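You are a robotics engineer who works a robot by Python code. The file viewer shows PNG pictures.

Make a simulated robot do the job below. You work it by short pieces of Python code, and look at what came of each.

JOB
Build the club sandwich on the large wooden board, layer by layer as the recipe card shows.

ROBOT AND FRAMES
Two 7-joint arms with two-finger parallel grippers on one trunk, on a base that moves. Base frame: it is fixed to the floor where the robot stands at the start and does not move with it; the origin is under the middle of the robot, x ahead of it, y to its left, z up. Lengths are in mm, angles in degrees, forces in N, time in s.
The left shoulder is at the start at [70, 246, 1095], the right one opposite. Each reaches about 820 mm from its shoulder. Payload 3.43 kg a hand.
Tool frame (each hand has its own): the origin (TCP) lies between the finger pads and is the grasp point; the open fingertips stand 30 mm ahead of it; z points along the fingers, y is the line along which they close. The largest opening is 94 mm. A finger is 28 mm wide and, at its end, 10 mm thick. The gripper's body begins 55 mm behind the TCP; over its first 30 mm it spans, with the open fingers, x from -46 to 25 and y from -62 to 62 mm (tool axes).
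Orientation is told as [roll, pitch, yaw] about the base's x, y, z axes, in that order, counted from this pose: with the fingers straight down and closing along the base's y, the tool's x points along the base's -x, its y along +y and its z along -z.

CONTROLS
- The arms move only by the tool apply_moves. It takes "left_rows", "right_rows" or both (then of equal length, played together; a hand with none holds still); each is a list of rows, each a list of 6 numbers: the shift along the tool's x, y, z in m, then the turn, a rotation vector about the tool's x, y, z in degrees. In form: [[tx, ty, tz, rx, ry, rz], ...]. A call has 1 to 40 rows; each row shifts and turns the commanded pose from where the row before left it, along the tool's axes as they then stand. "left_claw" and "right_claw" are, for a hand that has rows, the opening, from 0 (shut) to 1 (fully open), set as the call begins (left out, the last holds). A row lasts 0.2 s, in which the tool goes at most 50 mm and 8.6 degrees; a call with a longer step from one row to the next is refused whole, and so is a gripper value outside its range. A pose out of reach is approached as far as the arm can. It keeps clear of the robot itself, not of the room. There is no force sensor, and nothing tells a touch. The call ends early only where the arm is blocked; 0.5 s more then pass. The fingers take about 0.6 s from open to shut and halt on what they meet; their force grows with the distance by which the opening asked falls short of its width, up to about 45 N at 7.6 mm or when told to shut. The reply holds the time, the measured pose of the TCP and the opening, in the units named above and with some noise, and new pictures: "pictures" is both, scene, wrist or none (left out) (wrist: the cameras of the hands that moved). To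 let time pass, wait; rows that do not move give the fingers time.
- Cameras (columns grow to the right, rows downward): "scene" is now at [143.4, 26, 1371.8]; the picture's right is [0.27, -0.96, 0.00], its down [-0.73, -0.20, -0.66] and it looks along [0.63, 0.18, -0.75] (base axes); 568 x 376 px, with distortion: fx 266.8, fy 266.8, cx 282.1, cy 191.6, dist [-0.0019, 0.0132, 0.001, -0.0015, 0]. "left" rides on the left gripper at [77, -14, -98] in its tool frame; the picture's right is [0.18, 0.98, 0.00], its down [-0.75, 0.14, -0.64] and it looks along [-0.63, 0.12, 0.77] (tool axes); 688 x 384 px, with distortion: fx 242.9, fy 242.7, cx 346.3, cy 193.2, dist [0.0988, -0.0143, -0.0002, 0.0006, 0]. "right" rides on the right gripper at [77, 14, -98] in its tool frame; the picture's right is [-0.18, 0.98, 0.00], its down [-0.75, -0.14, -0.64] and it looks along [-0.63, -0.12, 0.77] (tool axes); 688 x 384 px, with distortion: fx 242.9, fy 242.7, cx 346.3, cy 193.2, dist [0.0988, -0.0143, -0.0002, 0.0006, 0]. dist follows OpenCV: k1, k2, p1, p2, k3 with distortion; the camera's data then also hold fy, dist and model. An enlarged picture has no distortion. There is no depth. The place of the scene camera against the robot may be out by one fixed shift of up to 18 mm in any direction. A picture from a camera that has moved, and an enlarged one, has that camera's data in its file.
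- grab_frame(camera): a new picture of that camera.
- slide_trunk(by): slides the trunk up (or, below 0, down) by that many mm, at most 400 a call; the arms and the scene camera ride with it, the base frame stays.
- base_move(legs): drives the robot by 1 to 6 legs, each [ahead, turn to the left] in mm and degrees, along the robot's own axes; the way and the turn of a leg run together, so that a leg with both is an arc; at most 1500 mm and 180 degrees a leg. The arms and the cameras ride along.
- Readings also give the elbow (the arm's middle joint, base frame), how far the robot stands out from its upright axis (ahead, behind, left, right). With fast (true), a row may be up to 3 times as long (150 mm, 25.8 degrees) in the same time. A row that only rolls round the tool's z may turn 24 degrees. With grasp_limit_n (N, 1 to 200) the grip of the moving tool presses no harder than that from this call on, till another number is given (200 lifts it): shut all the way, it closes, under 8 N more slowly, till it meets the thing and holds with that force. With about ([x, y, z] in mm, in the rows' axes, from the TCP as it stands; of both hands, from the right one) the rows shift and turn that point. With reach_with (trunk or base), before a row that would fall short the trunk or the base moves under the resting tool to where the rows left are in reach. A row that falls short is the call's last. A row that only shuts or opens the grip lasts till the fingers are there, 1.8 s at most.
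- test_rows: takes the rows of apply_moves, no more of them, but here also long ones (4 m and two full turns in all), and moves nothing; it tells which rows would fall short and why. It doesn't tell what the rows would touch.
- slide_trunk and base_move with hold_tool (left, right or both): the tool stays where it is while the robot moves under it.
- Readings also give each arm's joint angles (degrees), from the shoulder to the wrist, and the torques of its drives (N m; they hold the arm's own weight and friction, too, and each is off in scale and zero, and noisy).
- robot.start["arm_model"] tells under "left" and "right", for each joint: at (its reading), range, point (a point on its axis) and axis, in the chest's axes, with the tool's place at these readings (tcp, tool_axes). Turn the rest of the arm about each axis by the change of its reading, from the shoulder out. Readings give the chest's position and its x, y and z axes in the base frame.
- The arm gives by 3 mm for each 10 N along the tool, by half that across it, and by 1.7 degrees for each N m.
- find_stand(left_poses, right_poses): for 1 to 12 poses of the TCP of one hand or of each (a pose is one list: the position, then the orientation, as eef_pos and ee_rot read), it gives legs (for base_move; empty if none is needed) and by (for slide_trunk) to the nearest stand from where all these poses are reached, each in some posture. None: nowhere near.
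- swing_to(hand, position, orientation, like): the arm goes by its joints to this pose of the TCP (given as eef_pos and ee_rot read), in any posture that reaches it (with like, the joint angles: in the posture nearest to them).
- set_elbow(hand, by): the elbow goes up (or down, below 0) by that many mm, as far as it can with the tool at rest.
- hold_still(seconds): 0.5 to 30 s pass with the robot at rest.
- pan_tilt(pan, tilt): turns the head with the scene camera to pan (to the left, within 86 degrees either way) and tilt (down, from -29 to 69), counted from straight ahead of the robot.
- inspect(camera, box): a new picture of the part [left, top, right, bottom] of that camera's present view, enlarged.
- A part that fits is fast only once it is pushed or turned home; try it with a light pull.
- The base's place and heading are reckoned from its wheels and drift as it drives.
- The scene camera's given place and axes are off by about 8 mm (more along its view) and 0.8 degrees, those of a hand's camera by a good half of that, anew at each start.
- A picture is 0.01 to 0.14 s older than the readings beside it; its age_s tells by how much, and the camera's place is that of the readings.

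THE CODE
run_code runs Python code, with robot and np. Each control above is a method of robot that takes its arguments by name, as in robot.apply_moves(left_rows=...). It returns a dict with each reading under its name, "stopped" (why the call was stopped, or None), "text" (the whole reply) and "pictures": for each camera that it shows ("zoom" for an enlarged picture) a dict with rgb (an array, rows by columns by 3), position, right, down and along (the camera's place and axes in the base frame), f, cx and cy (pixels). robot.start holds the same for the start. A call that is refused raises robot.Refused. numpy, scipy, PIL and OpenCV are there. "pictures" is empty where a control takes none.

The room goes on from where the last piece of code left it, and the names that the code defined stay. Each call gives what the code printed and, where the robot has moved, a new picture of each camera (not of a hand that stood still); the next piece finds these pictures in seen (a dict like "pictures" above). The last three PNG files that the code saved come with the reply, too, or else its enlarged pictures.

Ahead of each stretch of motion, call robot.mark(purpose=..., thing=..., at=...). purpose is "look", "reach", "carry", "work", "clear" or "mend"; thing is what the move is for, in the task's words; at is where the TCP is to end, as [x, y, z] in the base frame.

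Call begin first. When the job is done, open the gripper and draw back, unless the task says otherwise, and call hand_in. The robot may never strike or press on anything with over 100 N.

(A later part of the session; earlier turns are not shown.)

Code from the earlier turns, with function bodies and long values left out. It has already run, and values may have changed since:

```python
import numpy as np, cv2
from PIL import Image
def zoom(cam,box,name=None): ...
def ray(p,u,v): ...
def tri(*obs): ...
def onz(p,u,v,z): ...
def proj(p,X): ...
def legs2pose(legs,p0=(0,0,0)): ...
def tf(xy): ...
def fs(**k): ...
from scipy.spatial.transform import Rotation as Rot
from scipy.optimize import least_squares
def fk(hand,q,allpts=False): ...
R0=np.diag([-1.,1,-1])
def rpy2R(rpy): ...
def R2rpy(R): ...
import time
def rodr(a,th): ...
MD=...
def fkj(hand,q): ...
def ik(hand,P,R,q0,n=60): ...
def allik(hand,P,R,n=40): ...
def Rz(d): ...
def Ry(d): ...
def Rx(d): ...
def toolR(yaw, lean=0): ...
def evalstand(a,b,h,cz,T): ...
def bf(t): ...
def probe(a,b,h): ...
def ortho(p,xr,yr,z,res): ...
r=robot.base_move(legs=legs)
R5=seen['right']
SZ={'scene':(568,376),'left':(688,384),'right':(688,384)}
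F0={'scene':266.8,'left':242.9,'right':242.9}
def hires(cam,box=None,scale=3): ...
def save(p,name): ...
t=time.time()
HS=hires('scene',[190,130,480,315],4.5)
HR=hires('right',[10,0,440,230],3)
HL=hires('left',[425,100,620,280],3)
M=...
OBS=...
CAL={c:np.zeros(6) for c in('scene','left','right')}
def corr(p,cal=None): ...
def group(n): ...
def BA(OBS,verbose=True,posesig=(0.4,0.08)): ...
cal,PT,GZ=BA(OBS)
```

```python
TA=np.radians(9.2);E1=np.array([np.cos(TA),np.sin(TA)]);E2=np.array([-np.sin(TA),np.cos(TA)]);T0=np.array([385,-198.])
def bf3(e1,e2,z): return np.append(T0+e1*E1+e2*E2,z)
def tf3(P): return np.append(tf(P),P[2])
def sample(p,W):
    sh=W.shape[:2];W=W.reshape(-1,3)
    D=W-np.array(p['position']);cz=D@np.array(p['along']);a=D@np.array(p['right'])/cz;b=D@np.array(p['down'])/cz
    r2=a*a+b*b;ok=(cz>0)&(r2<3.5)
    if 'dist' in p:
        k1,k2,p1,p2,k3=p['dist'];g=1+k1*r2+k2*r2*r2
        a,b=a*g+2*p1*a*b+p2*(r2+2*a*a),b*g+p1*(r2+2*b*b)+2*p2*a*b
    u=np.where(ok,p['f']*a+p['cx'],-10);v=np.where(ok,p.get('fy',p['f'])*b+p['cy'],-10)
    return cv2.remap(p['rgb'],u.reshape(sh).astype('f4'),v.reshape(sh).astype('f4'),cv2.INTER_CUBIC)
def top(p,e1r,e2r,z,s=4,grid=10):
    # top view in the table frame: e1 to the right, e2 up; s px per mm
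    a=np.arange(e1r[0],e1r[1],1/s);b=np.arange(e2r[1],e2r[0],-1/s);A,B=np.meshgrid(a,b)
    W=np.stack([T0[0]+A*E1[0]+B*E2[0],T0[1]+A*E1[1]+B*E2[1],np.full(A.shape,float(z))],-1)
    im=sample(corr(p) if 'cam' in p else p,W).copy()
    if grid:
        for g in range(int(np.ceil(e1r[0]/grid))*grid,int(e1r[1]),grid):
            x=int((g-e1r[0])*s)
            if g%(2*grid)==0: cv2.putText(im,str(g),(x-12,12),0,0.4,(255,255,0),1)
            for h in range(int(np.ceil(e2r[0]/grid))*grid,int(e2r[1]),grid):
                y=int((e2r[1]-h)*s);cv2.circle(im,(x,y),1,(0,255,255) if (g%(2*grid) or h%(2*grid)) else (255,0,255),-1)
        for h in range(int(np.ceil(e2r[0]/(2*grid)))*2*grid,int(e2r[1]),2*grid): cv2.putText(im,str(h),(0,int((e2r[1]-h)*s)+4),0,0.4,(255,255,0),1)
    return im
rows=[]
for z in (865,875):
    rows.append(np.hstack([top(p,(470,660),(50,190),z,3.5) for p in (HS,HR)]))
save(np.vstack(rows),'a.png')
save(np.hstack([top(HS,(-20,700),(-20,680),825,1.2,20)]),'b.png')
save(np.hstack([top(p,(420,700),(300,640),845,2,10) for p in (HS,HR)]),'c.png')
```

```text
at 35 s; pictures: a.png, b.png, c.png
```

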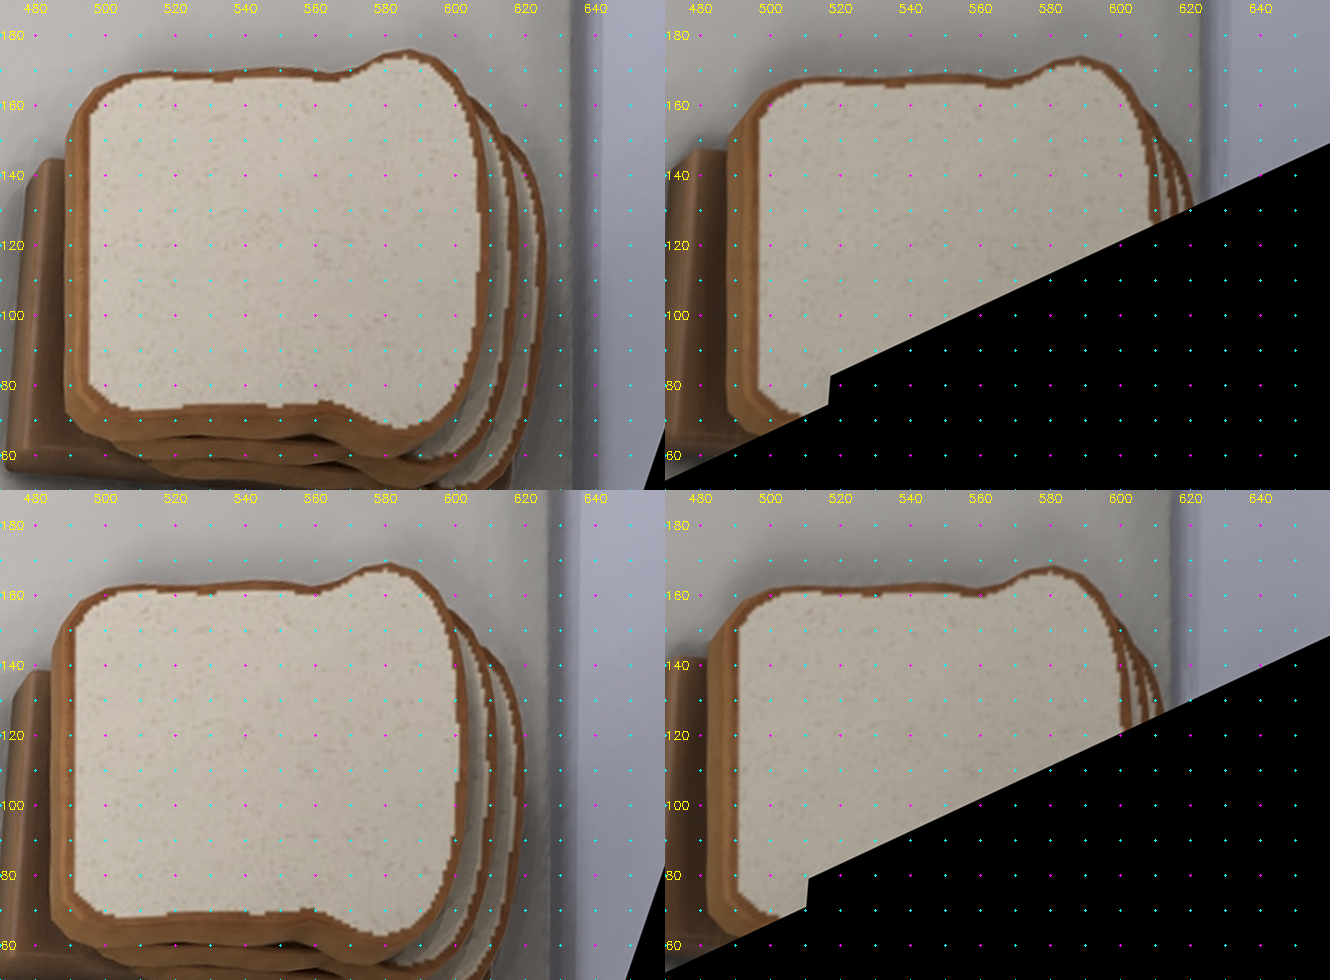

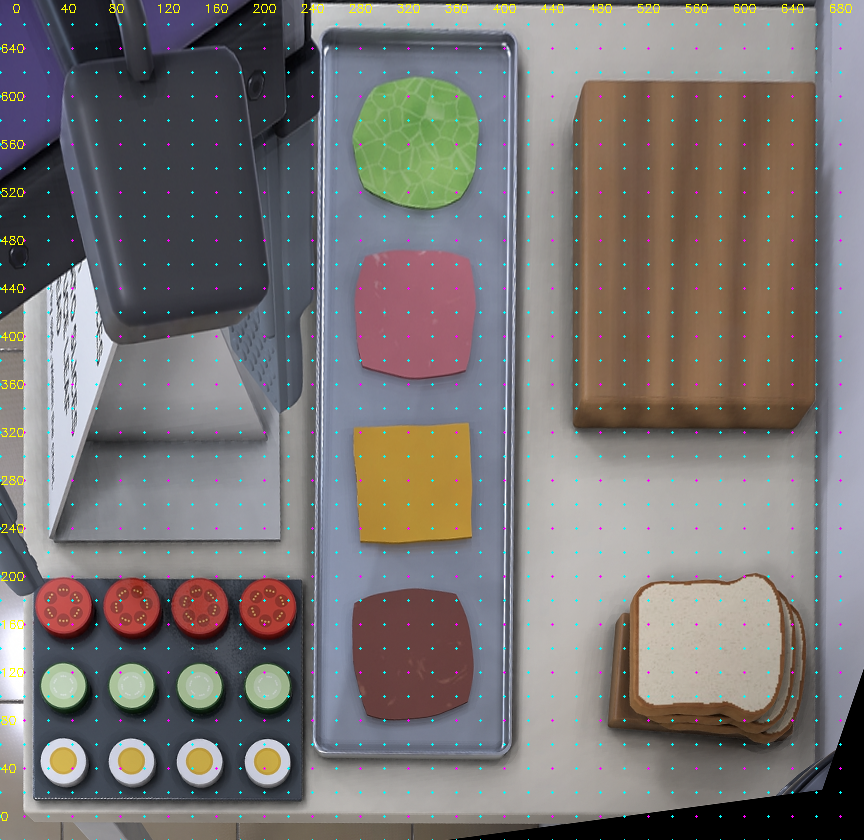

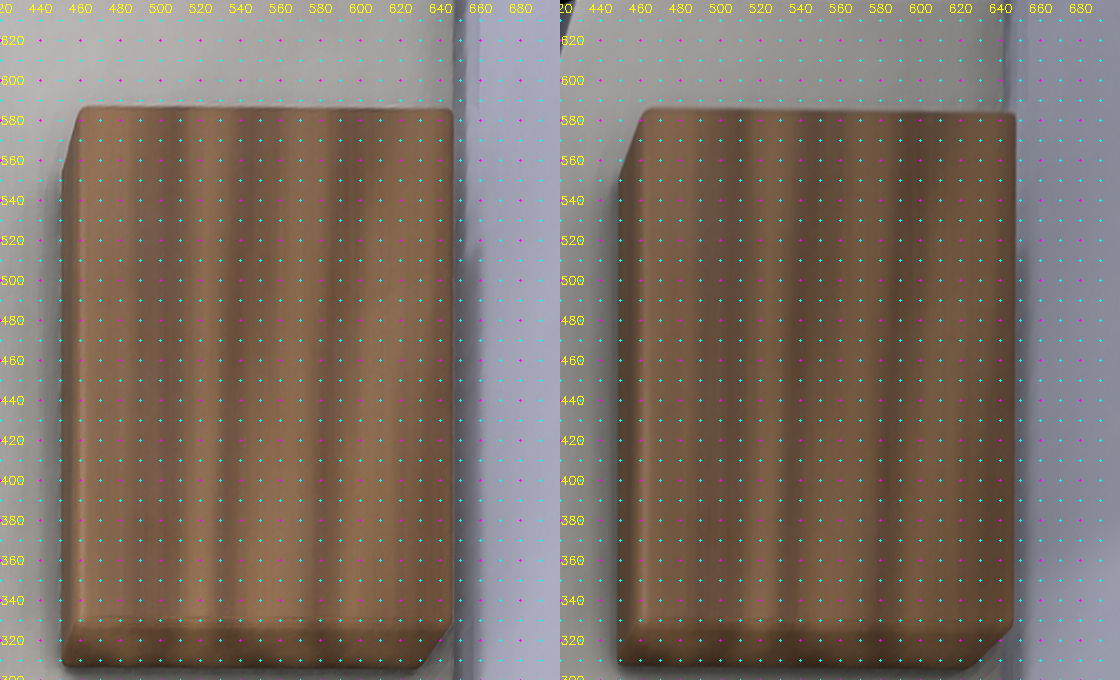

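```python
HG=hires('scene',[160,0,400,240],4)
rd=robot.grab_frame(camera='scene');print(rd.keys())
TCP=np.array(r['right_eef_pos']);RT=rpy2R(r['right_ee_rot'])
im=HG['rgb'].copy();c=corr(HG)
def dl(im,c,a,b,col=(0,255,0)):
    u=proj(c,[a,b]);cv2.line(im,tuple(int(x) for x in u[0]),tuple(int(x) for x in u[1]),col,1,cv2.LINE_AA)
def dbox(im,c,P,R,xr,yr,zr,col=(0,255,0)):
    V=np.array([[x,y,z] for x in xr for y in yr for z in zr],float)
    for i in range(8):
        for j in range(i):
            if (V[i]!=V[j]).sum()==1: dl(im,c,P+R@V[i],P+R@V[j],col)
dbox(im,c,TCP,RT,(-46,25),(-62,62),(-85,-55));dbox(im,c,TCP,RT,(-14,14),(47,57),(0,30),(255,255,0));dbox(im,c,TCP,RT,(-14,14),(-57,-47),(0,30),(255,255,0))
dl(im,c,TCP,TCP+RT@[0,0,-190],(255,0,0))
save(im,'a.png')
HF=hires('right',[130,100,620,330],2.5);im=HF['rgb'].copy();c=dict(HF)
for sg in(1,-1): dbox(im,c,TCP,RT,(-14,14),(47*sg,57*sg),(0,30),(255,255,0))
save(im,'b.png')
```

```text
dict_keys(['stopped', 'text', 'taken', 'pictures'])
at 35 s; pictures: a.png, b.png
```

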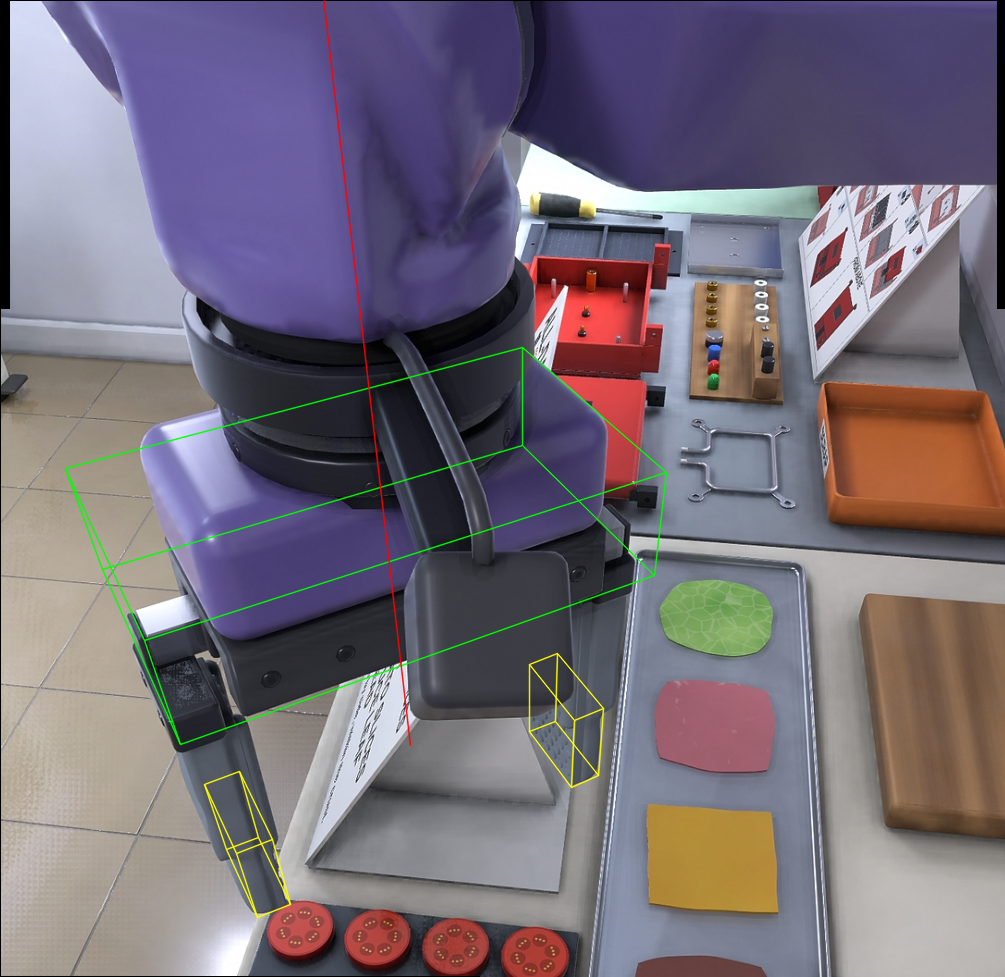

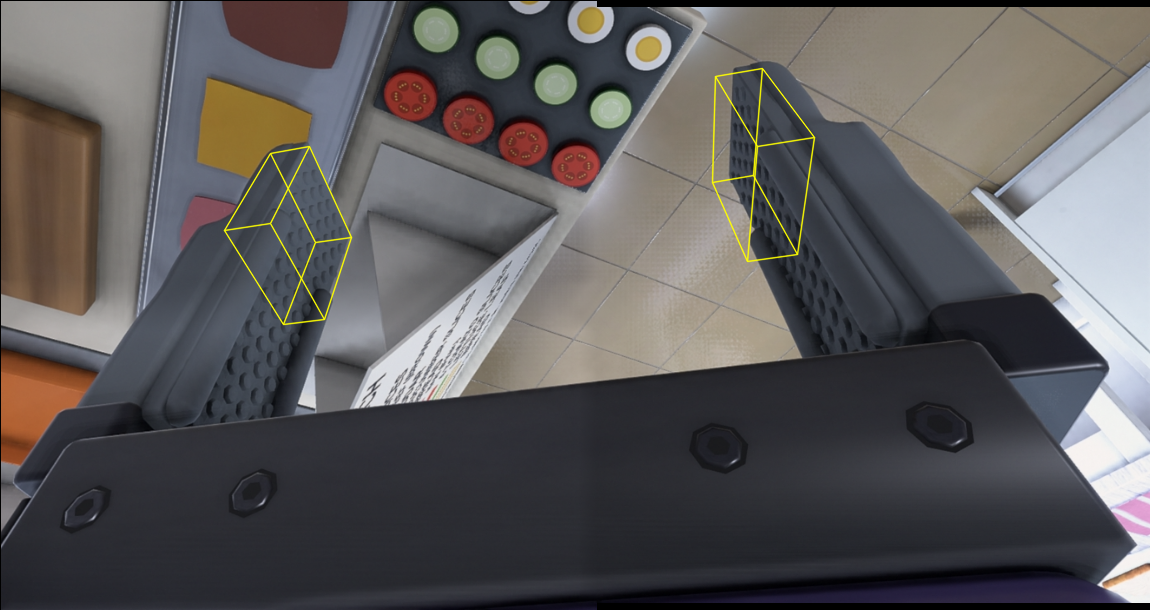

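```python
from scipy.spatial.transform import Slerp
def track(hand,q,P,R,n=None):
    p0,Rr,_,_=fkj(hand,q);rv=Rot.from_matrix(R@Rr.T).as_rotvec()
    n=n or int(max(np.linalg.norm(P-p0)/20,np.degrees(np.linalg.norm(rv))/4,1))+1
    Q=[];worst=0
    for i in range(1,n+1):
        q,e,pts=ik(hand,p0+(P-p0)*i/n,Rot.from_rotvec(rv*i/n).as_matrix()@Rr,q,15);Q.append(q);worst=max(worst,e)
    return np.array(Q),worst
q=np.array([163.7,1.6,-8.9,80.3,32,-100.4,21.8]);p,Rr,_,_=fkj('left',q)
print(track('left',q,p,Rz(-152)@Rr)[0][-1])
def toolA(th,yaw=0): # fingers point along table heading yaw, th below level; camera on the right of that heading
    return Rz(yaw)@Ry(-(90-th))@Rz(90)@R0
print(toolA(15))
def tipP(tip,R): return np.array(tip,float)-30*R[:,2]
def evalstand(a,b,h,cz,T,n=60):
    C=np.array([a,b,cz]);Rc=Rz(h);print('S',C+Rc@[70,-246,0])
    for nme,(P,R) in T.items():
        sols=allik('right',Rc.T@(tipP(P,R)-C),Rc.T@R,n)
        s=''
        for sg in(1,-1):
            ss=[x for x in sols if x[0][5]*sg>0 and (Rc@x[1][3]+C)[0]<585 and x[0][0]>20]
            if ss:
                q,pts,mg=max(ss,key=lambda x:x[2]);s+=f' | {np.round(q).astype(int)} el {np.round(Rc@pts[3]+C).astype(int)} mg {mg:.0f}'
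            else: s+=' | none'
        print(nme.ljust(6),s)
T=dict(pickA=([498,115,890],toolA(15)),pickA3=([476,115,862],toolA(15)),placeA=([505,450,870],toolA(15)),placeA45=([505,450,870],toolA(45)),egg0=([35,45,826],toolR(90)),egg3=([203,43,826],toolR(90)),tom3=([203,170,826],toolR(135)),beef=([325,133,825],toolR(90)),let=([325,560,825],toolR(90,15)),board=([553,450,865],toolR(90)),b45=([553,450,865],toolR(45)),b135=([553,450,865],toolR(135)))
print(tf(r['chest position']),r['robot x, y, heading'][2]-9.2)
evalstand(230,-270,125,1195,T)
```

```text
[ 158.    33.4   28.6   80.4   -1.8 -113.3  -97.2]
[[-0.  -0.3  1. ]
 [-1.   0.   0. ]
 [-0.  -1.  -0.3]]
[ 298.8 -364.4] 125.8
S [ 391.4  -71.6 1195. ]
pickA   | [ 108   43   13  128   47  125 -111] el [ 426  215 1235] mg 16 | [ 108   43   13  128  -45 -125  157] el [ 426  215 1235] mg 15
pickA3  | [  94   49   28  122   32  141 -121] el [ 447  214 1182] mg 22 | [106  15   6 122 -43 -93 137] el [ 289  197 1244] mg 22
placeA  | [  48   -1 -118   48 -149   98  159] el [ 279  125 1013] mg 13 | [ 88  20  -9  48 -32 -98  78] el [ 320  208 1158] mg 43
placeA45  | [  55   -6 -111   68 -122   90  137] el [ 251  129 1039] mg 17 | [110  49  19  68 -60 -92  76] el [ 456  210 1235] mg 60
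egg0    | [  55   26   98  111   21  114 -101] el [ 346  173 1043] mg 33 | [ 83  24  71 111 -79 -86 150] el [ 310  205 1154] mg 22
egg3    | [139 -18  17 141 -19   7  76] el [ 196   36 1382] mg 3 | [ 77  58  67 141 -95 -90 150] el [ 483  200 1145] mg 3
tom3    | [  31   62  126  126   25  107 -169] el [ 537  147 1070] mg 3 | [133   3   4 125 -31 -11  27] el [ 271  126 1372] mg 19
beef    | [137  12 -12 142   1   8  13] el [ 324  142 1381] mg 2 | [ 145   51  -10  142 -101  -40  118] el [ 506  162 1326] mg 2
let     | [  60    6 -118   45  -71   88  145] el [ 294  170 1065] mg 27 | [100  35  12  45 -14 -47  30] el [ 386  219 1206] mg 43
board   | [  98   22  -61   66 -134   76  113] el [ 353  216 1219] mg 30 | [110  30 -47  66  62 -64 -21] el [ 392  212 1259] mg 53
b45     | [ 136   78   11   66   93   75 -145] el [ 584  145 1223] mg 27 | [113  32 -44  66  54 -62  26] el [ 405  210 1267] mg 55
b135    | [134  58 -15  66 135  60 116] el [ 526  174 1275] mg 29 | [109  29 -49  66  66 -66 -67] el [ 386  213 1255] mg 52
at 35 s; pictures: none, as the robot has not moved
```

```python
print('leg foot',tf(onz(corr(HR),1052,106,0)),tf(onz(corr(HR),1066,87,0)),tf(onz(corr(HR),1085,96,0)))
end=np.array(r['right_eef_pos'])+Rz(135)@[115,0,0]
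robot.mark(purpose='reach',thing='bread (stand at the side of the table)',at=[float(v) for v in end])
r=robot.base_move(legs=[[115,0]]);print(r['text'])
print(tf(r['chest position']))
```

```text
leg foot [51.7 53.4] [43.9 21.5] [11.  19.4]
t: 37.2
left_eef_pos: [75.5, -291.0, 1267.0]
left_ee_rot: [0.0, -0.2, -16.6]
left_grip_width: 94.0
left_joint angles: [158.3, 33.0, 27.9, 80.2, -1.1, -113.0, -97.6]
left_joint torques: [14.15, -7.02, 6.33, -6.2, -0.03, -0.12, -0.16]
left_elbow: [248.8, -575.6, 1419.5]
right_eef_pos: [492.2, -112.4, 1245.1]
right_ee_rot: [0.0, 0.1, 135.1]
right_grip_width: 94.1
right_joint angles: [149.3, 40.2, 71.3, 115.0, 101.1, 113.6, -149.0]
right_joint torques: [7.64, -0.89, 4.5, -5.08, 0.14, 0.11, 0.06]
right_elbow: [804.8, 3.6, 1397.2]
trunk travel left (down, up): [-775.0, 65.0]
robot x, y, heading: [656.0, -429.6, 135.4]
stands out: [599.0, 272.0, 468.0, 482.0]
chest position: [657.0, -430.4, 1194.5]
chest axes: [[-0.7092, 0.705, -0.0006], [-0.705, -0.7092, 0.0], [-0.0004, 0.0004, 1.0]]
head pan, tilt: [-27.9, 48.0]
[ 231.3 -272.9]
at 37 s; pictures: scene, right, left
```

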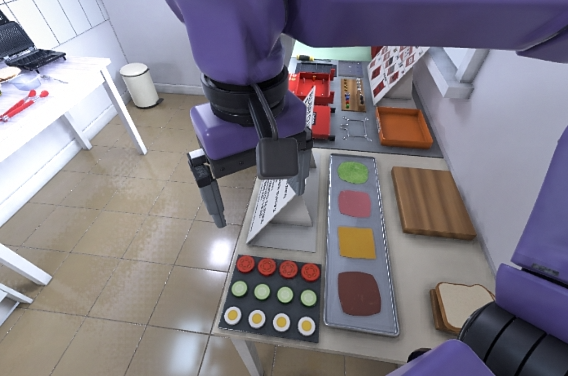

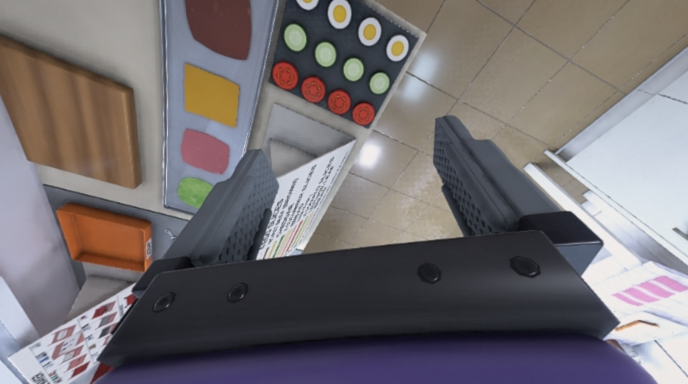

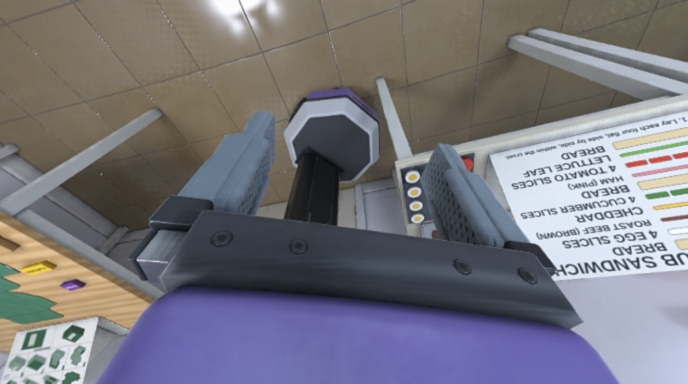

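```python
HS2=hires('scene',[210,145,500,350],4);HR2=hires('right',[0,0,440,230],3);HL2=hires('left',[385,150,480,245],4)
def patch(p,X,rad,s=3):
    a=np.arange(-rad,rad+1e-6,1/s);A,B=np.meshgrid(a,a)
    return sample(corr(p),np.stack([X[0]+A,X[1]+B,np.full(A.shape,X[2])],-1))
def matchpt(ref,uv,new,z,rad=16,srch=14,s=3):
    X=onz(corr(ref),*uv,z)
    t=patch(ref,X,rad,s).astype('f4');im=patch(new,X,rad+srch,s).astype('f4')
    if (t.sum(2)==0).mean()>0.01: return None,0,None
    m=cv2.matchTemplate(im,t,cv2.TM_CCOEFF_NORMED);j,i=np.unravel_index(np.argmax(m),m.shape)
    if not(0<i<m.shape[1]-1 and 0<j<m.shape[0]-1): return None,0,None
    di=0.5*(m[j,i-1]-m[j,i+1])/(m[j,i-1]-2*m[j,i]+m[j,i+1]);dj=0.5*(m[j-1,i]-m[j+1,i])/(m[j-1,i]-2*m[j,i]+m[j+1,i])
    d=np.array([(i+di)/s-srch,(j+dj)/s-srch,0])
    return proj(corr(new),X+d)[0],float(m[j,i]),d
REF={o[0]:(o[2],o[3]) for o in OBS if o[1] is HS and o[0] not in('cb1','sl1','sl2','sl3')}
REF.update(sh_ham3=(598,283),sh_ham0=(612,196),sh_ham1=(721,207),sh_let=(665,125))
def zof(n): return GZ[group(n)]
def addobs(new,O,thr=0.9,show=True):
    out=[]
    for n,uv in REF.items():
        u,sc,d=matchpt(HS,uv,new,zof(n),rad=12 if n.startswith('sh_') and n!='sh_let' else 18)
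        if sc>thr: O.append((n,new,*u));out.append(f'{n}:{sc:.2f}({d[0]:.1f},{d[1]:.1f})')
    if show: print(' '.join(out))
O2=[]
for p in (HS2,HR2,HL2): addobs(p,O2)
save(HS2,'a.png')
CH=np.array(r['chest position']);CR=np.array(r['chest axes']).T
RTB=Rz(np.degrees(TA))
def t2c(P,R): return CR.T@(bf3(*P)-CH),CR.T@RTB@R
def c2t(P): return tf3(CR@P+CH)
qnow=np.array(r['right_joint angles'])
Rg=toolA(40);Pg=tipP([440,115,960],Rg)
for q0 in ([108,43,13,128,-45,-110,150],[106,15,6,122,-43,-93,137],[115,25,5,125,-45,-85,135]):
    q,e,pts=ik('right',*t2c(Pg,Rg),q0);print(q,e,c2t(pts[3]),c2t(pts[5]))
for s in np.linspace(0,1,11):
    p,R,pts,_=fkj('right',qnow+(q-qnow)*s);print(round(s,1),'tcp',c2t(p),'wr',c2t(pts[5]),'el',c2t(pts[3]),'z',RTB.T@CR@R[:,2])
```

```text
egg0:0.99(-1.3,0.2) egg1:0.99(-1.5,0.4) egg2:0.99(-1.6,0.6) egg3:0.99(-1.8,0.7) cuc0:1.00(-1.3,-0.0) cuc1:0.99(-1.4,0.2) cuc2:0.99(-1.5,0.3) cuc3:0.99(-1.6,0.4) tom0:0.97(-1.6,0.1) tom1:0.93(-1.8,0.2) tom2:0.90(-1.9,0.4) tom3:0.98(-2.1,0.6) sh_beef0:1.00(-2.3,0.6) sh_beef1:0.99(-2.4,1.0) sh_beef2:0.98(-2.2,1.6) sh_beef3:0.99(-2.4,1.2) sh_ch2:0.98(-2.5,0.9) sh_ch3:0.96(-2.3,1.0) sh_ch1:1.00(-2.6,0.7) sh_ham2:0.99(-2.9,0.7) sh_ch0:0.97(-2.3,0.4) sh_ham3:0.95(-2.6,0.7) sh_ham0:0.96(-2.6,0.2) sh_ham1:0.99(-3.0,0.5) sh_let:0.98(-3.0,0.1)
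egg0:0.99(-1.6,1.0) egg1:0.98(-1.6,1.2) cuc0:0.99(-1.4,0.6) cuc1:0.99(-1.3,0.8) cuc2:0.99(-1.2,0.9) cuc3:0.99(-1.1,1.1) tom0:0.95(-1.8,1.5) tom1:0.95(-1.7,1.6) tom3:0.97(-1.6,2.0) sh_beef0:0.99(-2.1,1.7) sh_beef1:0.99(-1.5,2.3) sh_ch3:0.97(-1.7,2.5) sh_ch1:0.93(-1.5,2.1) sh_ch0:0.95(-1.4,1.9) sh_ham1:0.95(-1.5,2.5)
egg0:0.94(-2.4,-0.1) egg1:0.95(-2.9,-0.1) egg2:0.95(-3.6,-0.0) egg3:0.95(-4.0,-0.1) sh_beef3:0.91(-7.3,0.1)
[ 151.3   53.7    2.8  143.   -44.8 -118.3  141.6] 24.217452754533006 [ 514.   153.  1331.4] [ 269.6  136.8 1101.7]
[152.   30.7  -0.2 143.  -47.1 -90.4 124.5] 27.975978143284397 [ 425.5  131.1 1400.2] [ 265.7  135.9 1104.9]
[152.   30.1  -0.3 143.  -47.  -89.7 124.1] 28.081133101737635 [ 422.8  130.1 1401.6] [ 265.6  135.8 1105. ]
0.0 tcp [ 119.4   67.6 1244.5] wr [ 119.5   67.6 1434.5] el [ 446.9  131.  1395.3] z [-0. -0. -1.]
0.1 tcp [  70.1  143.6 1217.6] wr [ 110.6   81.8 1392.6] el [ 442.6  131.6 1395.9] z [-0.2  0.3 -0.9]
0.2 tcp [  26.5  194.1 1210.5] wr [ 108.1   95.4 1350.8] el [ 438.7  132.1 1396.4] z [-0.4  0.5 -0.7]
0.3 tcp [ -10.2  208.1 1204.3] wr [ 111.9  107.9 1309.9] el [ 435.2  132.5 1396.8] z [-0.6  0.5 -0.6]
0.4 tcp [ -31.8  187.7 1182.2] wr [ 121.6  118.8 1270.7] el [ 432.3  132.8 1397.2] z [-0.8  0.4 -0.5]
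0.5 tcp [ -25.9  145.7 1137. ] wr [ 136.6  127.9 1233.9] el [ 429.7  132.9 1397.6] z [-0.9  0.1 -0.5]
0.6 tcp [  17.5  100.4 1075.2] wr [ 156.3  134.8 1200.3] el [ 427.6  132.8 1398.1] z [-0.7 -0.2 -0.7]
0.7 tcp [  98.9   69.5 1013.2] wr [ 180.   139.2 1170.2] el [ 425.9  132.5 1398.7] z [-0.4 -0.4 -0.8]
0.8 tcp [206.3  64.9 970. ] wr [ 206.7  140.9 1144.2] el [ 424.5  132.  1399.5] z [-0.  -0.4 -0.9]
0.9 tcp [317.8  90.  958.5] wr [ 235.5  139.8 1122.4] el [ 423.5  131.2 1400.4] z [ 0.4 -0.3 -0.9]
1.0 tcp [408.7 138.4 980. ] wr [ 265.6  135.8 1105. ] el [ 422.8  130.1 1401.6] z [ 0.8  0.  -0.7]
at 37 s; pictures: a.png
```

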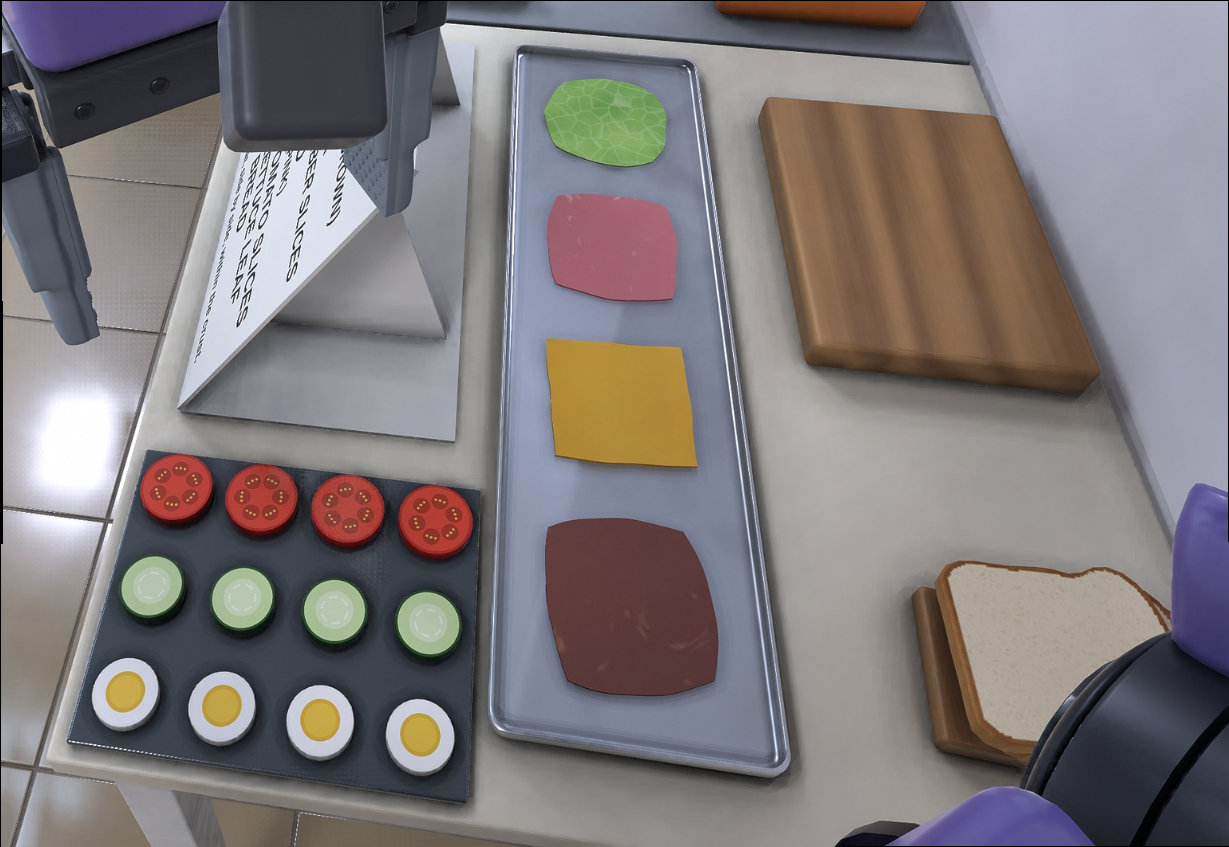

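```python
print('wall',[tf(onz(corr(HS2),*uv,820)) for uv in [(968,68),(1105,385),(1160,510)]],[tf(onz(corr(HR),*uv,820)) for uv in [(265,610),(160,190)]])
# card edge from two pictures
e_s=[ray(corr(HS2),*uv) for uv in [(178,408),(380,205)]]
for o,d in e_s:
    o=tf3(o);d=RTB.T@d;print(o+d*(231-o[1])/d[1])
o,d=ray(corr(HR2),1057/3*3,1) if False else (None,None)
R6=dict(seen['right'],cam='right');o,d=ray(corr(R6),357,140);o=tf3(o);d=RTB.T@d;print('card foot',o+d*(231-o[1])/d[1])
WALL=655
uu,vv=np.meshgrid(np.linspace(0,1,22),np.linspace(230,640,42))
CARD=np.stack([25+uu.ravel()*168,vv.ravel(),820+uu.ravel()*262],1)
from scipy.spatial import cKDTree
strut=np.array([[e,y,z] for y in np.linspace(315,550,12) for e,z in zip(np.linspace(202,150,12),np.linspace(820,1015,12))])
CT=cKDTree(np.vstack([CARD,strut]))
BODY=np.array([[x,y,z] for x in(-46,-10,25) for y in(-50,0,50) for z in(-55,-97)]+[[x,y,z] for x in (70,110) for y in (-10,40) for z in(-90,-135)],float)
def clear(q,CH_):
    p,R,pts,_=fkj('right',q);g=lambda P:tf3(CR@P+CH_)
    sh,el,wr,tc=g(pts[1]),g(pts[3]),g(pts[5]),g(p);Rt=RTB.T@CR@R
    sph=[(sh+(el-sh)*s,55) for s in(.5,.75,1)]+[(el+(wr-el)*s,45) for s in np.linspace(.15,.9,7)]+[(wr,58),(wr+(tc-wr)*.35,45)]+[(tc+Rt@b,0) for b in BODY]
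    P=np.array([s[0] for s in sph]);rad=np.array([s[1] for s in sph])
    return (CT.query(P)[0]-rad).min(),(WALL-P[:,0]-rad).min(),el
def seq():
    A=toolA;V=toolR;W=[]
    def bread(n,z,zp,e=498):
        return [(n+' hover',[440,135,z+20],A(30)),(n+' pick',[e,115,z],A(15)),('',[e-10,130,z+45],A(15)),('',[490,450,zp+45],A(15)),(n+' place',[497,450,zp],A(15)),('',[455,450,zp+25],A(35))]
    def sheet(n,e2,zp,lean=0):
        return [('',[335,e2+10,890],V(90,lean)),(n+' pick',[325,e2,825],V(90,lean)),('',[330,max(e2,190),910],V(90,lean)),('',[545,450,zp+70],V(90,lean)),(n+' place',[545,450,zp],V(90,lean)),('',[545,450,zp+40],V(90,lean))]
    def discs(n,e2,zp,lean):
        o=[]
        for i,(e1,t) in enumerate(zip((203,147,91,35),((570,474),(570,426),(519,474),(519,426)))):
            o+=[('',[320,210,900],V(110,lean)),('',[e1+5,e2-5,865],V(135,lean)),(f'{n}{i} pick',[e1+4,e2-4,826],V(135,lean)),('',[e1+8,e2,865],V(135,lean)),('',[320,210,900],V(110,lean)),('',[t[0]-5,t[1]-5,zp+35],V(45,lean)),(f'{n}{i} place',[t[0]-4,t[1]-4,zp],V(45,lean)),('',[t[0]-5,t[1]-5,zp+35],V(45,lean))]
        return o
    W=bread('b1',885,868)+sheet('let',560,866,12)+discs('tom',170,866,5)+sheet('ham',420,876)+bread('b2',872,890)
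    W+=[('trunk',None,None)]+discs('cuc',105,890,0)+sheet('ched',278,900)+sheet('beef',133,902)+discs('egg',43,904,0)+bread('b3',860,925,476)
    return W
def simulate(q,verbose=False):
    CH_=CH.copy();worst=[999,999,999,0,999];
    for n,P,R in seq():
        if P is None: CH_=CH_+[0,0,65];continue
        Pc=CR.T@(bf3(*tipP(P,R))-CH_);Q,e=track('right',q,Pc,CR.T@RTB@R);q=Q[-1]
        cl=np.array([clear(x,CH_)[:2] for x in Q[::-2]]).min(0);mg=np.minimum(Q-MD['right']['lo'],MD['right']['hi']-Q)[:,[0,1,2,4,5,6]].min()
        worst=[min(worst[0],cl[0]),min(worst[1],cl[1]),min(worst[2],mg),max(worst[3],e),min(worst[4],np.abs(Q[:,5]).min())]
        if verbose and (n or e>1): print(n.ljust(11),np.round(q).astype(int),'card,wall',np.round(cl),'el',np.round(clear(q,CH_)[2]),'err',round(e,1))
    return np.round(worst,1)
Rg=toolA(30);Pg=tipP([440,135,905],Rg)
for q0 in ([125,0,0,130,-45,-70,120],[125,25,5,130,-45,-95,135],[115,45,20,130,-50,-120,155]):
    q,e,pts=ik('right',*t2c(Pg,Rg),q0);print(q,e,c2t(pts[3]),simulate(q,q0[1]==25))
```

```text
146    3  163 -163  171] card,wall [416. 268.] el [ 274. -123. 1522.] err 1097.9
            [ 169  -22  146    3  163 -163  171] card,wall [416. 268.] el [ 274. -123. 1522.] err 1083.3
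cuc1 pick   [ 169  -22  146    3  163 -163  171] card,wall [416. 268.] el [ 274. -123. 1522.] err 1117.0
            [ 169  -22  146    3  163 -163  171] card,wall [416. 268.] el [ 274. -123. 1522.] err 1083.9
            [ 169  -22  146    3  163 -163  171] card,wall [416. 268.] el [ 274. -123. 1522.] err 1097.9
            [ 169  -22  146    3  163 -163  171] card,wall [416. 268.] el [ 274. -123. 1522.] err 1171.9
cuc1 place  [ 169  -22  146    3  163 -163  171] card,wall [416. 268.] el [ 274. -123. 1522.] err 1198.6
            [ 169  -22  146    3  163 -163  171] card,wall [416. 268.] el [ 274. -123. 1522.] err 1171.9
            [ 169  -22  146    3  163 -163  171] card,wall [416. 268.] el [ 274. -123. 1522.] err 1097.9
            [ 169  -22  146    3  163 -163  171] card,wall [416. 268.] el [ 274. -123. 1522.] err 1093.7
cuc2 pick   [ 169  -22  146    3  163 -163  171] card,wall [416. 268.] el [ 274. -123. 1522.] err 1127.1
            [ 169  -22  146    3  163 -163  171] card,wall [416. 268.] el [ 274. -123. 1522.] err 1094.1
            [ 169  -22  146    3  163 -163  171] card,wall [416. 268.] el [ 274. -123. 1522.] err 1097.9
            [ 169  -22  146    3  163 -163  171] card,wall [416. 268.] el [ 274. -123. 1522.] err 1185.6
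cuc2 place  [ 169  -22  146    3  163 -163  171] card,wall [416. 268.] el [ 274. -123. 1522.] err 1211.9
            [ 169  -22  146    3  163 -163  171] card,wall [416. 268.] el [ 274. -123. 1522.] err 1185.6
            [ 169  -22  146    3  163 -163  171] card,wall [416. 268.] el [ 274. -123. 1522.] err 1097.9
            [ 169  -22  146    3  163 -163  171] card,wall [416. 268.] el [ 274. -123. 1522.] err 1106.8
cuc3 pick   [ 169  -22  146    3  163 -163  171] card,wall [416. 268.] el [ 274. -123. 1522.] err 1139.9
            [ 169  -22  146    3  163 -163  171] card,wall [416. 268.] el [ 274. -123. 1522.] err 1107.0
            [ 169  -22  146    3  163 -163  171] card,wall [416. 268.] el [ 274. -123. 1522.] err 1097.9
            [ 169  -22  146    3  163 -163  171] card,wall [416. 268.] el [ 274. -123. 1522.] err 1162.6
cuc3 place  [ 169  -22  146    3  163 -163  171] card,wall [416. 268.] el [ 274. -123. 1522.] err 1189.4
            [ 169  -22  146    3  163 -163  171] card,wall [416. 268.] el [ 274. -123. 1522.] err 1162.6
            [ 169  -22  146    3  163 -163  171] card,wall [416. 268.] el [ 274. -123. 1522.] err 1157.4
ched pick   [ 169  -22  146    3  163 -163  171] card,wall [416. 268.] el [ 274. -123. 1522.] err 1205.0
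            [ 169  -22  146    3  163 -163  171] card,wall [416. 268.] el [ 274. -123. 1522.] err 1138.4
            [ 169  -22  146    3  163 -163  171] card,wall [416. 268.] el [ 274. -123. 1522.] err 1186.7
ched place  [ 169  -22  146    3  163 -163  171] card,wall [416. 268.] el [ 274. -123. 1522.] err 1235.9
            [ 169  -22  146    3  163 -163  171] card,wall [416. 268.] el [ 274. -123. 1522.] err 1207.5
            [ 169  -22  146    3  163 -163  171] card,wall [416. 268.] el [ 274. -123. 1522.] err 1114.9
beef pick   [ 169  -22  146    3  163 -163  171] card,wall [416. 268.] el [ 274. -123. 1522.] err 1165.6
            [ 169  -22  146    3  163 -163  171] card,wall [416. 268.] el [ 274. -123. 1522.] err 1110.9
            [ 169  -22  146    3  163 -163  171] card,wall [416. 268.] el [ 274. -123. 1522.] err 1185.3
beef place  [ 169  -22  146    3  163 -163  171] card,wall [416. 268.] el [ 274. -123. 1522.] err 1234.5
            [ 169  -22  146    3  163 -163  171] card,wall [416. 268.] el [ 274. -123. 1522.] err 1206.1
            [ 169  -22  146    3  163 -163  171] card,wall [416. 268.] el [ 274. -123. 1522.] err 1097.9
            [ 169  -22  146    3  163 -163  171] card,wall [416. 268.] el [ 274. -123. 1522.] err 1065.0
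egg0 pick   [ 169  -22  146    3  163 -163  171] card,wall [416. 268.] el [ 274. -123. 1522.] err 1099.2
            [ 169  -22  146    3  163 -163  171] card,wall [416. 268.] el [ 274. -123. 1522.] err 1065.4
            [ 169  -22  146    3  163 -163  171] card,wall [416. 268.] el [ 274. -123. 1522.] err 1097.9
            [ 169  -22  146    3  163 -163  171] card,wall [416. 268.] el [ 274. -123. 1522.] err 1184.7
egg0 place  [ 169  -22  146    3  163 -163  171] card,wall [416. 268.] el [ 274. -123. 1522.] err 1210.7
            [ 169  -22  146    3  163 -163  171] card,wall [416. 268.] el [ 274. -123. 1522.] err 1184.7
            [ 169  -22  146    3  163 -163  171] card,wall [416. 268.] el [ 274. -123. 1522.] err 1097.9
            [ 169  -22  146    3  163 -163  171] card,wall [416. 268.] el [ 274. -123. 1522.] err 1072.6
egg1 pick   [ 169  -22  146    3  163 -163  171] card,wall [416. 268.] el [ 274. -123. 1522.] err 1106.6
            [ 169  -22  146    3  163 -163  171] card,wall [416. 268.] el [ 274. -123. 1522.] err 1072.9
            [ 169  -22  146    3  163 -163  171] card,wall [416. 268.] el [ 274. -123. 1522.] err 1097.9
            [ 169  -22  146    3  163 -163  171] card,wall [416. 268.] el [ 274. -123. 1522.] err 1161.7
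egg1 place  [ 169  -22  146    3  163 -163  171] card,wall [416. 268.] el [ 274. -123. 1522.] err 1188.1
            [ 169  -22  146    3  163 -163  171] card,wall [416. 268.] el [ 274. -123. 1522.] err 1161.7
            [ 169  -22  146    3  163 -163  171] card,wall [416. 268.] el [ 274. -123. 1522.] err 1097.9
            [ 169  -22  146    3  163 -163  171] card,wall [416. 268.] el [ 274. -123. 1522.] err 1083.1
egg2 pick   [ 169  -22  146    3  163 -163  171] card,wall [416. 268.] el [ 274. -123. 1522.] err 1116.8
            [ 169  -22  146    3  163 -163  171] card,wall [416. 268.] el [ 274. -123. 1522.] err 1083.2
            [ 169  -22  146    3  163 -163  171] card,wall [416. 268.] el [ 274. -123. 1522.] err 1097.9
            [ 169  -22  146    3  163 -163  171] card,wall [416. 268.] el [ 274. -123. 1522.] err 1175.4
egg2 place  [ 169  -22  146    3  163 -163  171] card,wall [416. 268.] el [ 274. -123. 1522.] err 1201.6
            [ 169  -22  146    3  163 -163  171] card,wall [416. 268.] el [ 274. -123. 1522.] err 1175.4
            [ 169  -22  146    3  163 -163  171] card,wall [416. 268.] el [ 274. -123. 1522.] err 1097.9
            [ 169  -22  146    3  163 -163  171] card,wall [416. 268.] el [ 274. -123. 1522.] err 1096.3
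egg3 pick   [ 169  -22  146    3  163 -163  171] card,wall [416. 268.] el [ 274. -123. 1522.] err 1129.7
            [ 169  -22  146    3  163 -163  171] card,wall [416. 268.] el [ 274. -123. 1522.] err 1096.2
            [ 169  -22  146    3  163 -163  171] card,wall [416. 268.] el [ 274. -123. 1522.] err 1097.9
            [ 169  -22  146    3  163 -163  171] card,wall [416. 268.] el [ 274. -123. 1522.] err 1152.3
egg3 place  [ 169  -22  146    3  163 -163  171] card,wall [416. 268.] el [ 274. -123. 1522.] err 1178.8
            [ 169  -22  146    3  163 -163  171] card,wall [416. 268.] el [ 274. -123. 1522.] err 1152.3
b3 hover    [ 169  -22  146    3  163 -163  171] card,wall [416. 268.] el [ 274. -123. 1522.] err 1125.9
b3 pick     [ 169  -22  146    3  163 -163  171] card,wall [416. 268.] el [ 274. -123. 1522.] err 1145.2
            [ 169  -22  146    3  163 -163  171] card,wall [416. 268.] el [ 274. -123. 1522.] err 1110.4
            [ 169  -22  146    3  163 -163  171] card,wall [416. 268.] el [ 274. -123. 1522.] err 1177.5
b3 place    [ 169  -22  146    3  163 -163  171] card,wall [416. 268.] el [ 274. -123. 1522.] err 1210.7
            [ 169  -22  146    3  163 -163  171] card,wall [416. 268.] el [ 274. -123. 1522.] err 1184.4
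[127.1  27.2   6.7 132.7 -47.5 -94.2 132.2] 0.0011533816464145501 [ 362.3  186.  1327.1] [  22.  -350.6    1.  1235.9   61.2]
[ 121.    49.7   17.3  132.7  -46.  -122.8  149.1] 0.01729398562752025 [ 457.7  201.  1270. ] [  3.  -54.9   1.    0.7  67.3]
at 37 s; pictures: none, as the robot has not moved
```

```python
print('wall',[tf(onz(corr(HS2),*uv,820)) for uv in [(968,68),(1105,385),(1160,510)]],[tf(onz(corr(HR),*uv,820)) for uv in [(265,610),(160,190)]])
for o,d in e_s:
    o=tf3(o);d=RTB.T@d;print(o+d*(231-o[1])/d[1])
def simulate(q,verbose=False,W=None):
    CH_=CH.copy();worst=[999,999,999,0,999];last=''
    for n,P,R in (W or seq()):
        if P is None: CH_=CH_+[0,0,65];continue
        Pc=CR.T@(bf3(*tipP(P,R))-CH_);Q,e=track('right',q,Pc,CR.T@RTB@R);q=Q[-1]
        cl=np.array([clear(x,CH_)[:2] for x in Q[::-2]]).min(0);mg=np.minimum(Q-MD['right']['lo'],MD['right']['hi']-Q)[:,[0,1,2,4,5,6]].min()
        worst=[min(worst[0],cl[0]),min(worst[1],cl[1]),min(worst[2],mg),max(worst[3],e),min(worst[4],np.abs(Q[:,5]).min())]
        last=n or last
        if verbose and (n or e>1): print(n.ljust(11),np.round(q).astype(int),'card,wall',np.round(cl),'el',np.round(clear(q,CH_)[2]),'err',round(e,1))
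        if e>30: print('fail after',last);break
    return np.round(worst,1)
for q0 in ([125,25,5,130,-45,-95,135],[115,45,20,130,-50,-120,155]):
    q,e,pts=ik('right',*t2c(Pg,Rg),q0);print(q,e,c2t(pts[3]),simulate(q,True))
```

```text
wall [array([654.9, 678.3]), array([661. , 338.7]), array([663.3, 244.5])] [array([662.3, 680.4]), array([663.4, 255.2])]
[ 20.5 231.  827.4]
[ 153.7  231.  1056.5]
b1 hover    [127  27   7 133 -48 -94 132] card,wall [ 69. 224.] el [ 362.  186. 1327.] err 0.0
b1 pick     [111  21   3 128 -47 -96 139] card,wall [ 82. 226.] el [ 318.  201. 1265.] err 0.0
b1 place    [  88   29   10   47  -46 -109   85] card,wall [ 49. 227.] el [ 349.  214. 1154.] err 0.0
let pick    [ 90  44  43  38 -39 -61  39] card,wall [ 80. 181.] el [ 410.  218. 1173.] err 0.3
let place   [146 106  30  81 -82 -86  45] card,wall [294. -29.] el [ 627.   82. 1127.] err 0.0
tom0 pick   [116  58  33 130 -93 -61  81] card,wall [ 31. 112.] el [ 488.  198. 1243.] err 0.0
tom0 place  [131  79  17  63 -51 -73  78] card,wall [264.  21.] el [ 579.  148. 1215.] err 0.0
            [ 169  146  -22  132  -69 -163  108] card,wall [ 40. -25.] el [525.   2. 948.] err 171.6
fail after tom0 place
[127.1  27.2   6.7 132.7 -47.5 -94.2 132.2] 0.0011533816464145501 [ 362.3  186.  1327.1] [ 22.  -45.7   1.  171.6  61.2]
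b1 hover    [ 121   50   17  133  -46 -123  149] card,wall [ 69. 142.] el [ 458.  201. 1270.] err 0.0
b1 pick     [ 108   43   12  128  -46 -123  155] card,wall [ 99. 163.] el [ 418.  215. 1234.] err 0.0
b1 place    [  83   39   36   47  -62 -123   92] card,wall [ 49. 201.] el [ 388.  214. 1140.] err 0.0
let pick    [ 82  48  66  38 -56 -67  44] card,wall [ 80. 166.] el [ 424.  215. 1154.] err 0.3
let place   [105  97  58  81 -74 -73  43] card,wall [294. -34.] el [ 629.   93. 1177.] err 0.0
tom0 pick   [ 92  69  58 130 -93 -76  80] card,wall [31. 75.] el [ 525.  186. 1184.] err 0.0
tom0 place  [ 99  85  59  63 -60 -81  82] card,wall [264.  10.] el [ 590.  139. 1188.] err 0.0
tom1 pick   [ 93  56  60 123 -89 -75  84] card,wall [ 20. 137.] el [ 463.  210. 1188.] err 0.0
tom1 place  [106  97  59  79 -69 -85  90] card,wall [264. -28.] el [ 628.   94. 1177.] err 0.0
tom2 pick   [ 92  44  62 114 -84 -74  86] card,wall [  8. 196.] el [ 404.  219. 1190.] err 0.0
tom2 place  [103  82  55  68 -62 -81  89] card,wall [215.  20.] el [ 580.  148. 1192.] err 0.0
tom3 pick   [ 92  33  63 104 -79 -73  86] card,wall [ 12. 231.] el [ 348.  216. 1191.] err 0.0
tom3 place  [110  94  54  84 -70 -85  98] card,wall [215. -18.] el [ 618.  108. 1180.] err 0.0
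ham pick    [ 98  67  55  80 -61 -74  66] card,wall [79. 72.] el [ 518.  190. 1195.] err 0.3
ham place   [108  87  53  67 -56 -87  40] card,wall [294.  -4.] el [ 597.  132. 1190.] err 0.0
b2 hover    [ 100   66   40  131  -35 -154  171] card,wall [ 59. -36.] el [ 519.  189. 1195.] err 0.6
b2 pick     [  97   57   26  125  -40 -147  171] card,wall [105.  99.] el [ 480.  205. 1187.] err 0.3
b2 place    [  71   49   73   52  -77 -145  102] card,wall [ 55. 152.] el [ 437.  205. 1119.] err 0.0
cuc0 pick   [  61   62   77  128 -102  -83   89] card,wall [75. 95.] el [ 505.  182. 1177.] err 0.0
cuc0 place  [ 69  79  86  51 -54 -81  74] card,wall [268.  21.] el [ 569.  155. 1227.] err 0.0
cuc1 pick   [ 63  51  79 120 -97 -86  92] card,wall [ 66. 149.] el [ 451.  196. 1162.] err 0.0
cuc1 place  [ 70  90  83  70 -59 -77  80] card,wall [268. -10.] el [ 610.  119. 1247.] err 0.0
cuc2 pick   [ 65  40  80 111 -93 -88  93] card,wall [ 50. 202.] el [ 398.  199. 1152.] err 0.0
cuc2 place  [ 70  78  87  58 -58 -81  83] card,wall [218.  36.] el [ 564.  159. 1227.] err 0.0
cuc3 pick   [ 66  30  82 101 -89 -89  93] card,wall [ 38. 232.] el [ 346.  193. 1146.] err 0.0
cuc3 place  [ 70  88  85  75 -62 -78  89] card,wall [218.  -2.] el [ 602.  127. 1244.] err 0.0
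ched pick   [ 65  81  81 108 -87 -70  88] card,wall [79. 10.] el [ 578.  147. 1223.] err 0.0
ched place  [ 71  84  86  64 -58 -81  37] card,wall [296.   2.] el [ 589.  139. 1239.] err 0.0
beef pick   [  60   87   74  134 -108  -70  112] card,wall [107. -19.] el [ 604.  123. 1231.] err 0.0
beef place  [ 71  85  86  64 -58 -81  37] card,wall [296.   2.] el [ 590.  139. 1239.] err 0.0
egg0 pick   [  58   58   74  134 -107  -88  102] card,wall [132. 111.] el [ 489.  183. 1159.] err 0.0
egg0 place  [ 70  80  87  53 -55 -83  76] card,wall [267.  21.] el [ 574.  152. 1232.] err 0.0
egg1 pick   [  61   46   76  126 -101  -90  105] card,wall [103. 168.] el [ 432.  193. 1146.] err 0.0
egg1 place  [ 71  92  85  72 -59 -79  82] card,wall [267. -13.] el [ 613.  114. 1250.] err 0.0
egg2 pick   [ 63  36  78 117 -96 -92 105] card,wall [ 79. 216.] el [ 379.  193. 1139.] err 0.0
egg2 place  [ 71  79  88  59 -58 -84  84] card,wall [216.  32.] el [ 568.  156. 1231.] err 0.0
egg3 pick   [ 64  26  80 106 -92 -92 104] card,wall [ 61. 241.] el [ 329.  184. 1135.] err 0.0
egg3 place  [ 71  89  87  77 -62 -80  90] card,wall [216.  -6.] el [ 606.  123. 1247.] err 0.0
b3 hover    [  65   65   65  120  -47 -155  170] card,wall [ 55. -19.] el [ 518.  179. 1187.] err 0.0
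b3 pick     [  71   52   45  110  -44 -148  171] card,wall [102. 110.] el [ 460.  198. 1176.] err 0.7
b3 place    [  64   45   81   44  -86 -140   97] card,wall [ 53. 162.] el [ 422.  199. 1157.] err 0.0
[ 121.    49.7   17.3  132.7  -46.  -122.8  149.1] 0.01729398562752025 [ 457.7  201.  1270. ] [  3.  -54.9   1.    0.7  67.3]
at 37 s; pictures: none, as the robot has not moved
```

```python
WALL=658
CARD=np.stack([17+uu.ravel()*163,vv.ravel(),820+uu.ravel()*280],1);CT=cKDTree(np.vstack([CARD,strut]))
Rg=toolA(30);Pg=tipP([435,135,905],Rg)
qg,e,pts=ik('right',*t2c(Pg,Rg),[125,25,5,130,-45,-95,135]);print(qg,e)
def showswing(q0,q1,n=14):
    for s in np.linspace(0,1,n+1):
        q=q0+(q1-q0)*s;p,R,pts,_=fkj('right',q);Rt=RTB.T@CR@R;tc=c2t(p);c=clear(q,CH)
        tips=np.array([tc+Rt@[x,y,30] for x in(-14,14) for y in(-57,57)]+[tc+Rt@b for b in BODY])
        print(f'{s:.2f}','tcp',np.round(tc),'card %.0f wall %.0f'%(min(c[0],CT.query(tips)[0].min()),c[1]),'lowest %.0f'%tips[:,2].min(),'el',np.round(c[2]))
showswing(qnow,qg)
```

```text
[126.7  26.6   7.6 132.2 -46.6 -94.5 132.2] 0.0012277756095477894
0.00 tcp [ 119.   68. 1244.] card 166 wall 156 lowest 1214 el [ 447.  131. 1395.]
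0.07 tcp [  79.  125. 1218.] card 124 wall 164 lowest 1182 el [ 439.  136. 1392.]
0.14 tcp [  42.  171. 1201.] card 117 wall 172 lowest 1157 el [ 431.  141. 1389.]
0.21 tcp [   7.  201. 1189.] card 137 wall 179 lowest 1136 el [ 424.  146. 1385.]
0.29 tcp [ -23.  210. 1176.] card 157 wall 186 lowest 1117 el [ 417.  150. 1381.]
0.36 tcp [ -45.  201. 1156.] card 147 wall 193 lowest 1093 el [ 410.  155. 1376.]
0.43 tcp [ -55.  175. 1126.] card 117 wall 200 lowest 1060 el [ 403.  159. 1371.]
0.50 tcp [ -46.  140. 1085.] card 88 wall 206 lowest 1020 el [ 397.  163. 1366.]
0.57 tcp [ -17.  101. 1038.] card 61 wall 212 lowest 974 el [ 391.  167. 1361.]
0.64 tcp [ 35.  67. 990.] card 41 wall 216 lowest 929 el [ 385.  171. 1356.]
0.71 tcp [106.  45. 947.] card 29 wall 219 lowest 897 el [ 379.  174. 1350.]
0.79 tcp [190.  41. 917.] card 28 wall 221 lowest 883 el [ 374.  177. 1344.]
0.86 tcp [275.  56. 902.] card 38 wall 224 lowest 850 el [ 369.  180. 1338.]
0.93 tcp [351.  89. 904.] card 56 wall 226 lowest 841 el [ 364.  183. 1332.]
1.00 tcp [409. 135. 920.] card 79 wall 229 lowest 856 el [ 359.  186. 1327.]
at 37 s; pictures: none, as the robot has not moved
```

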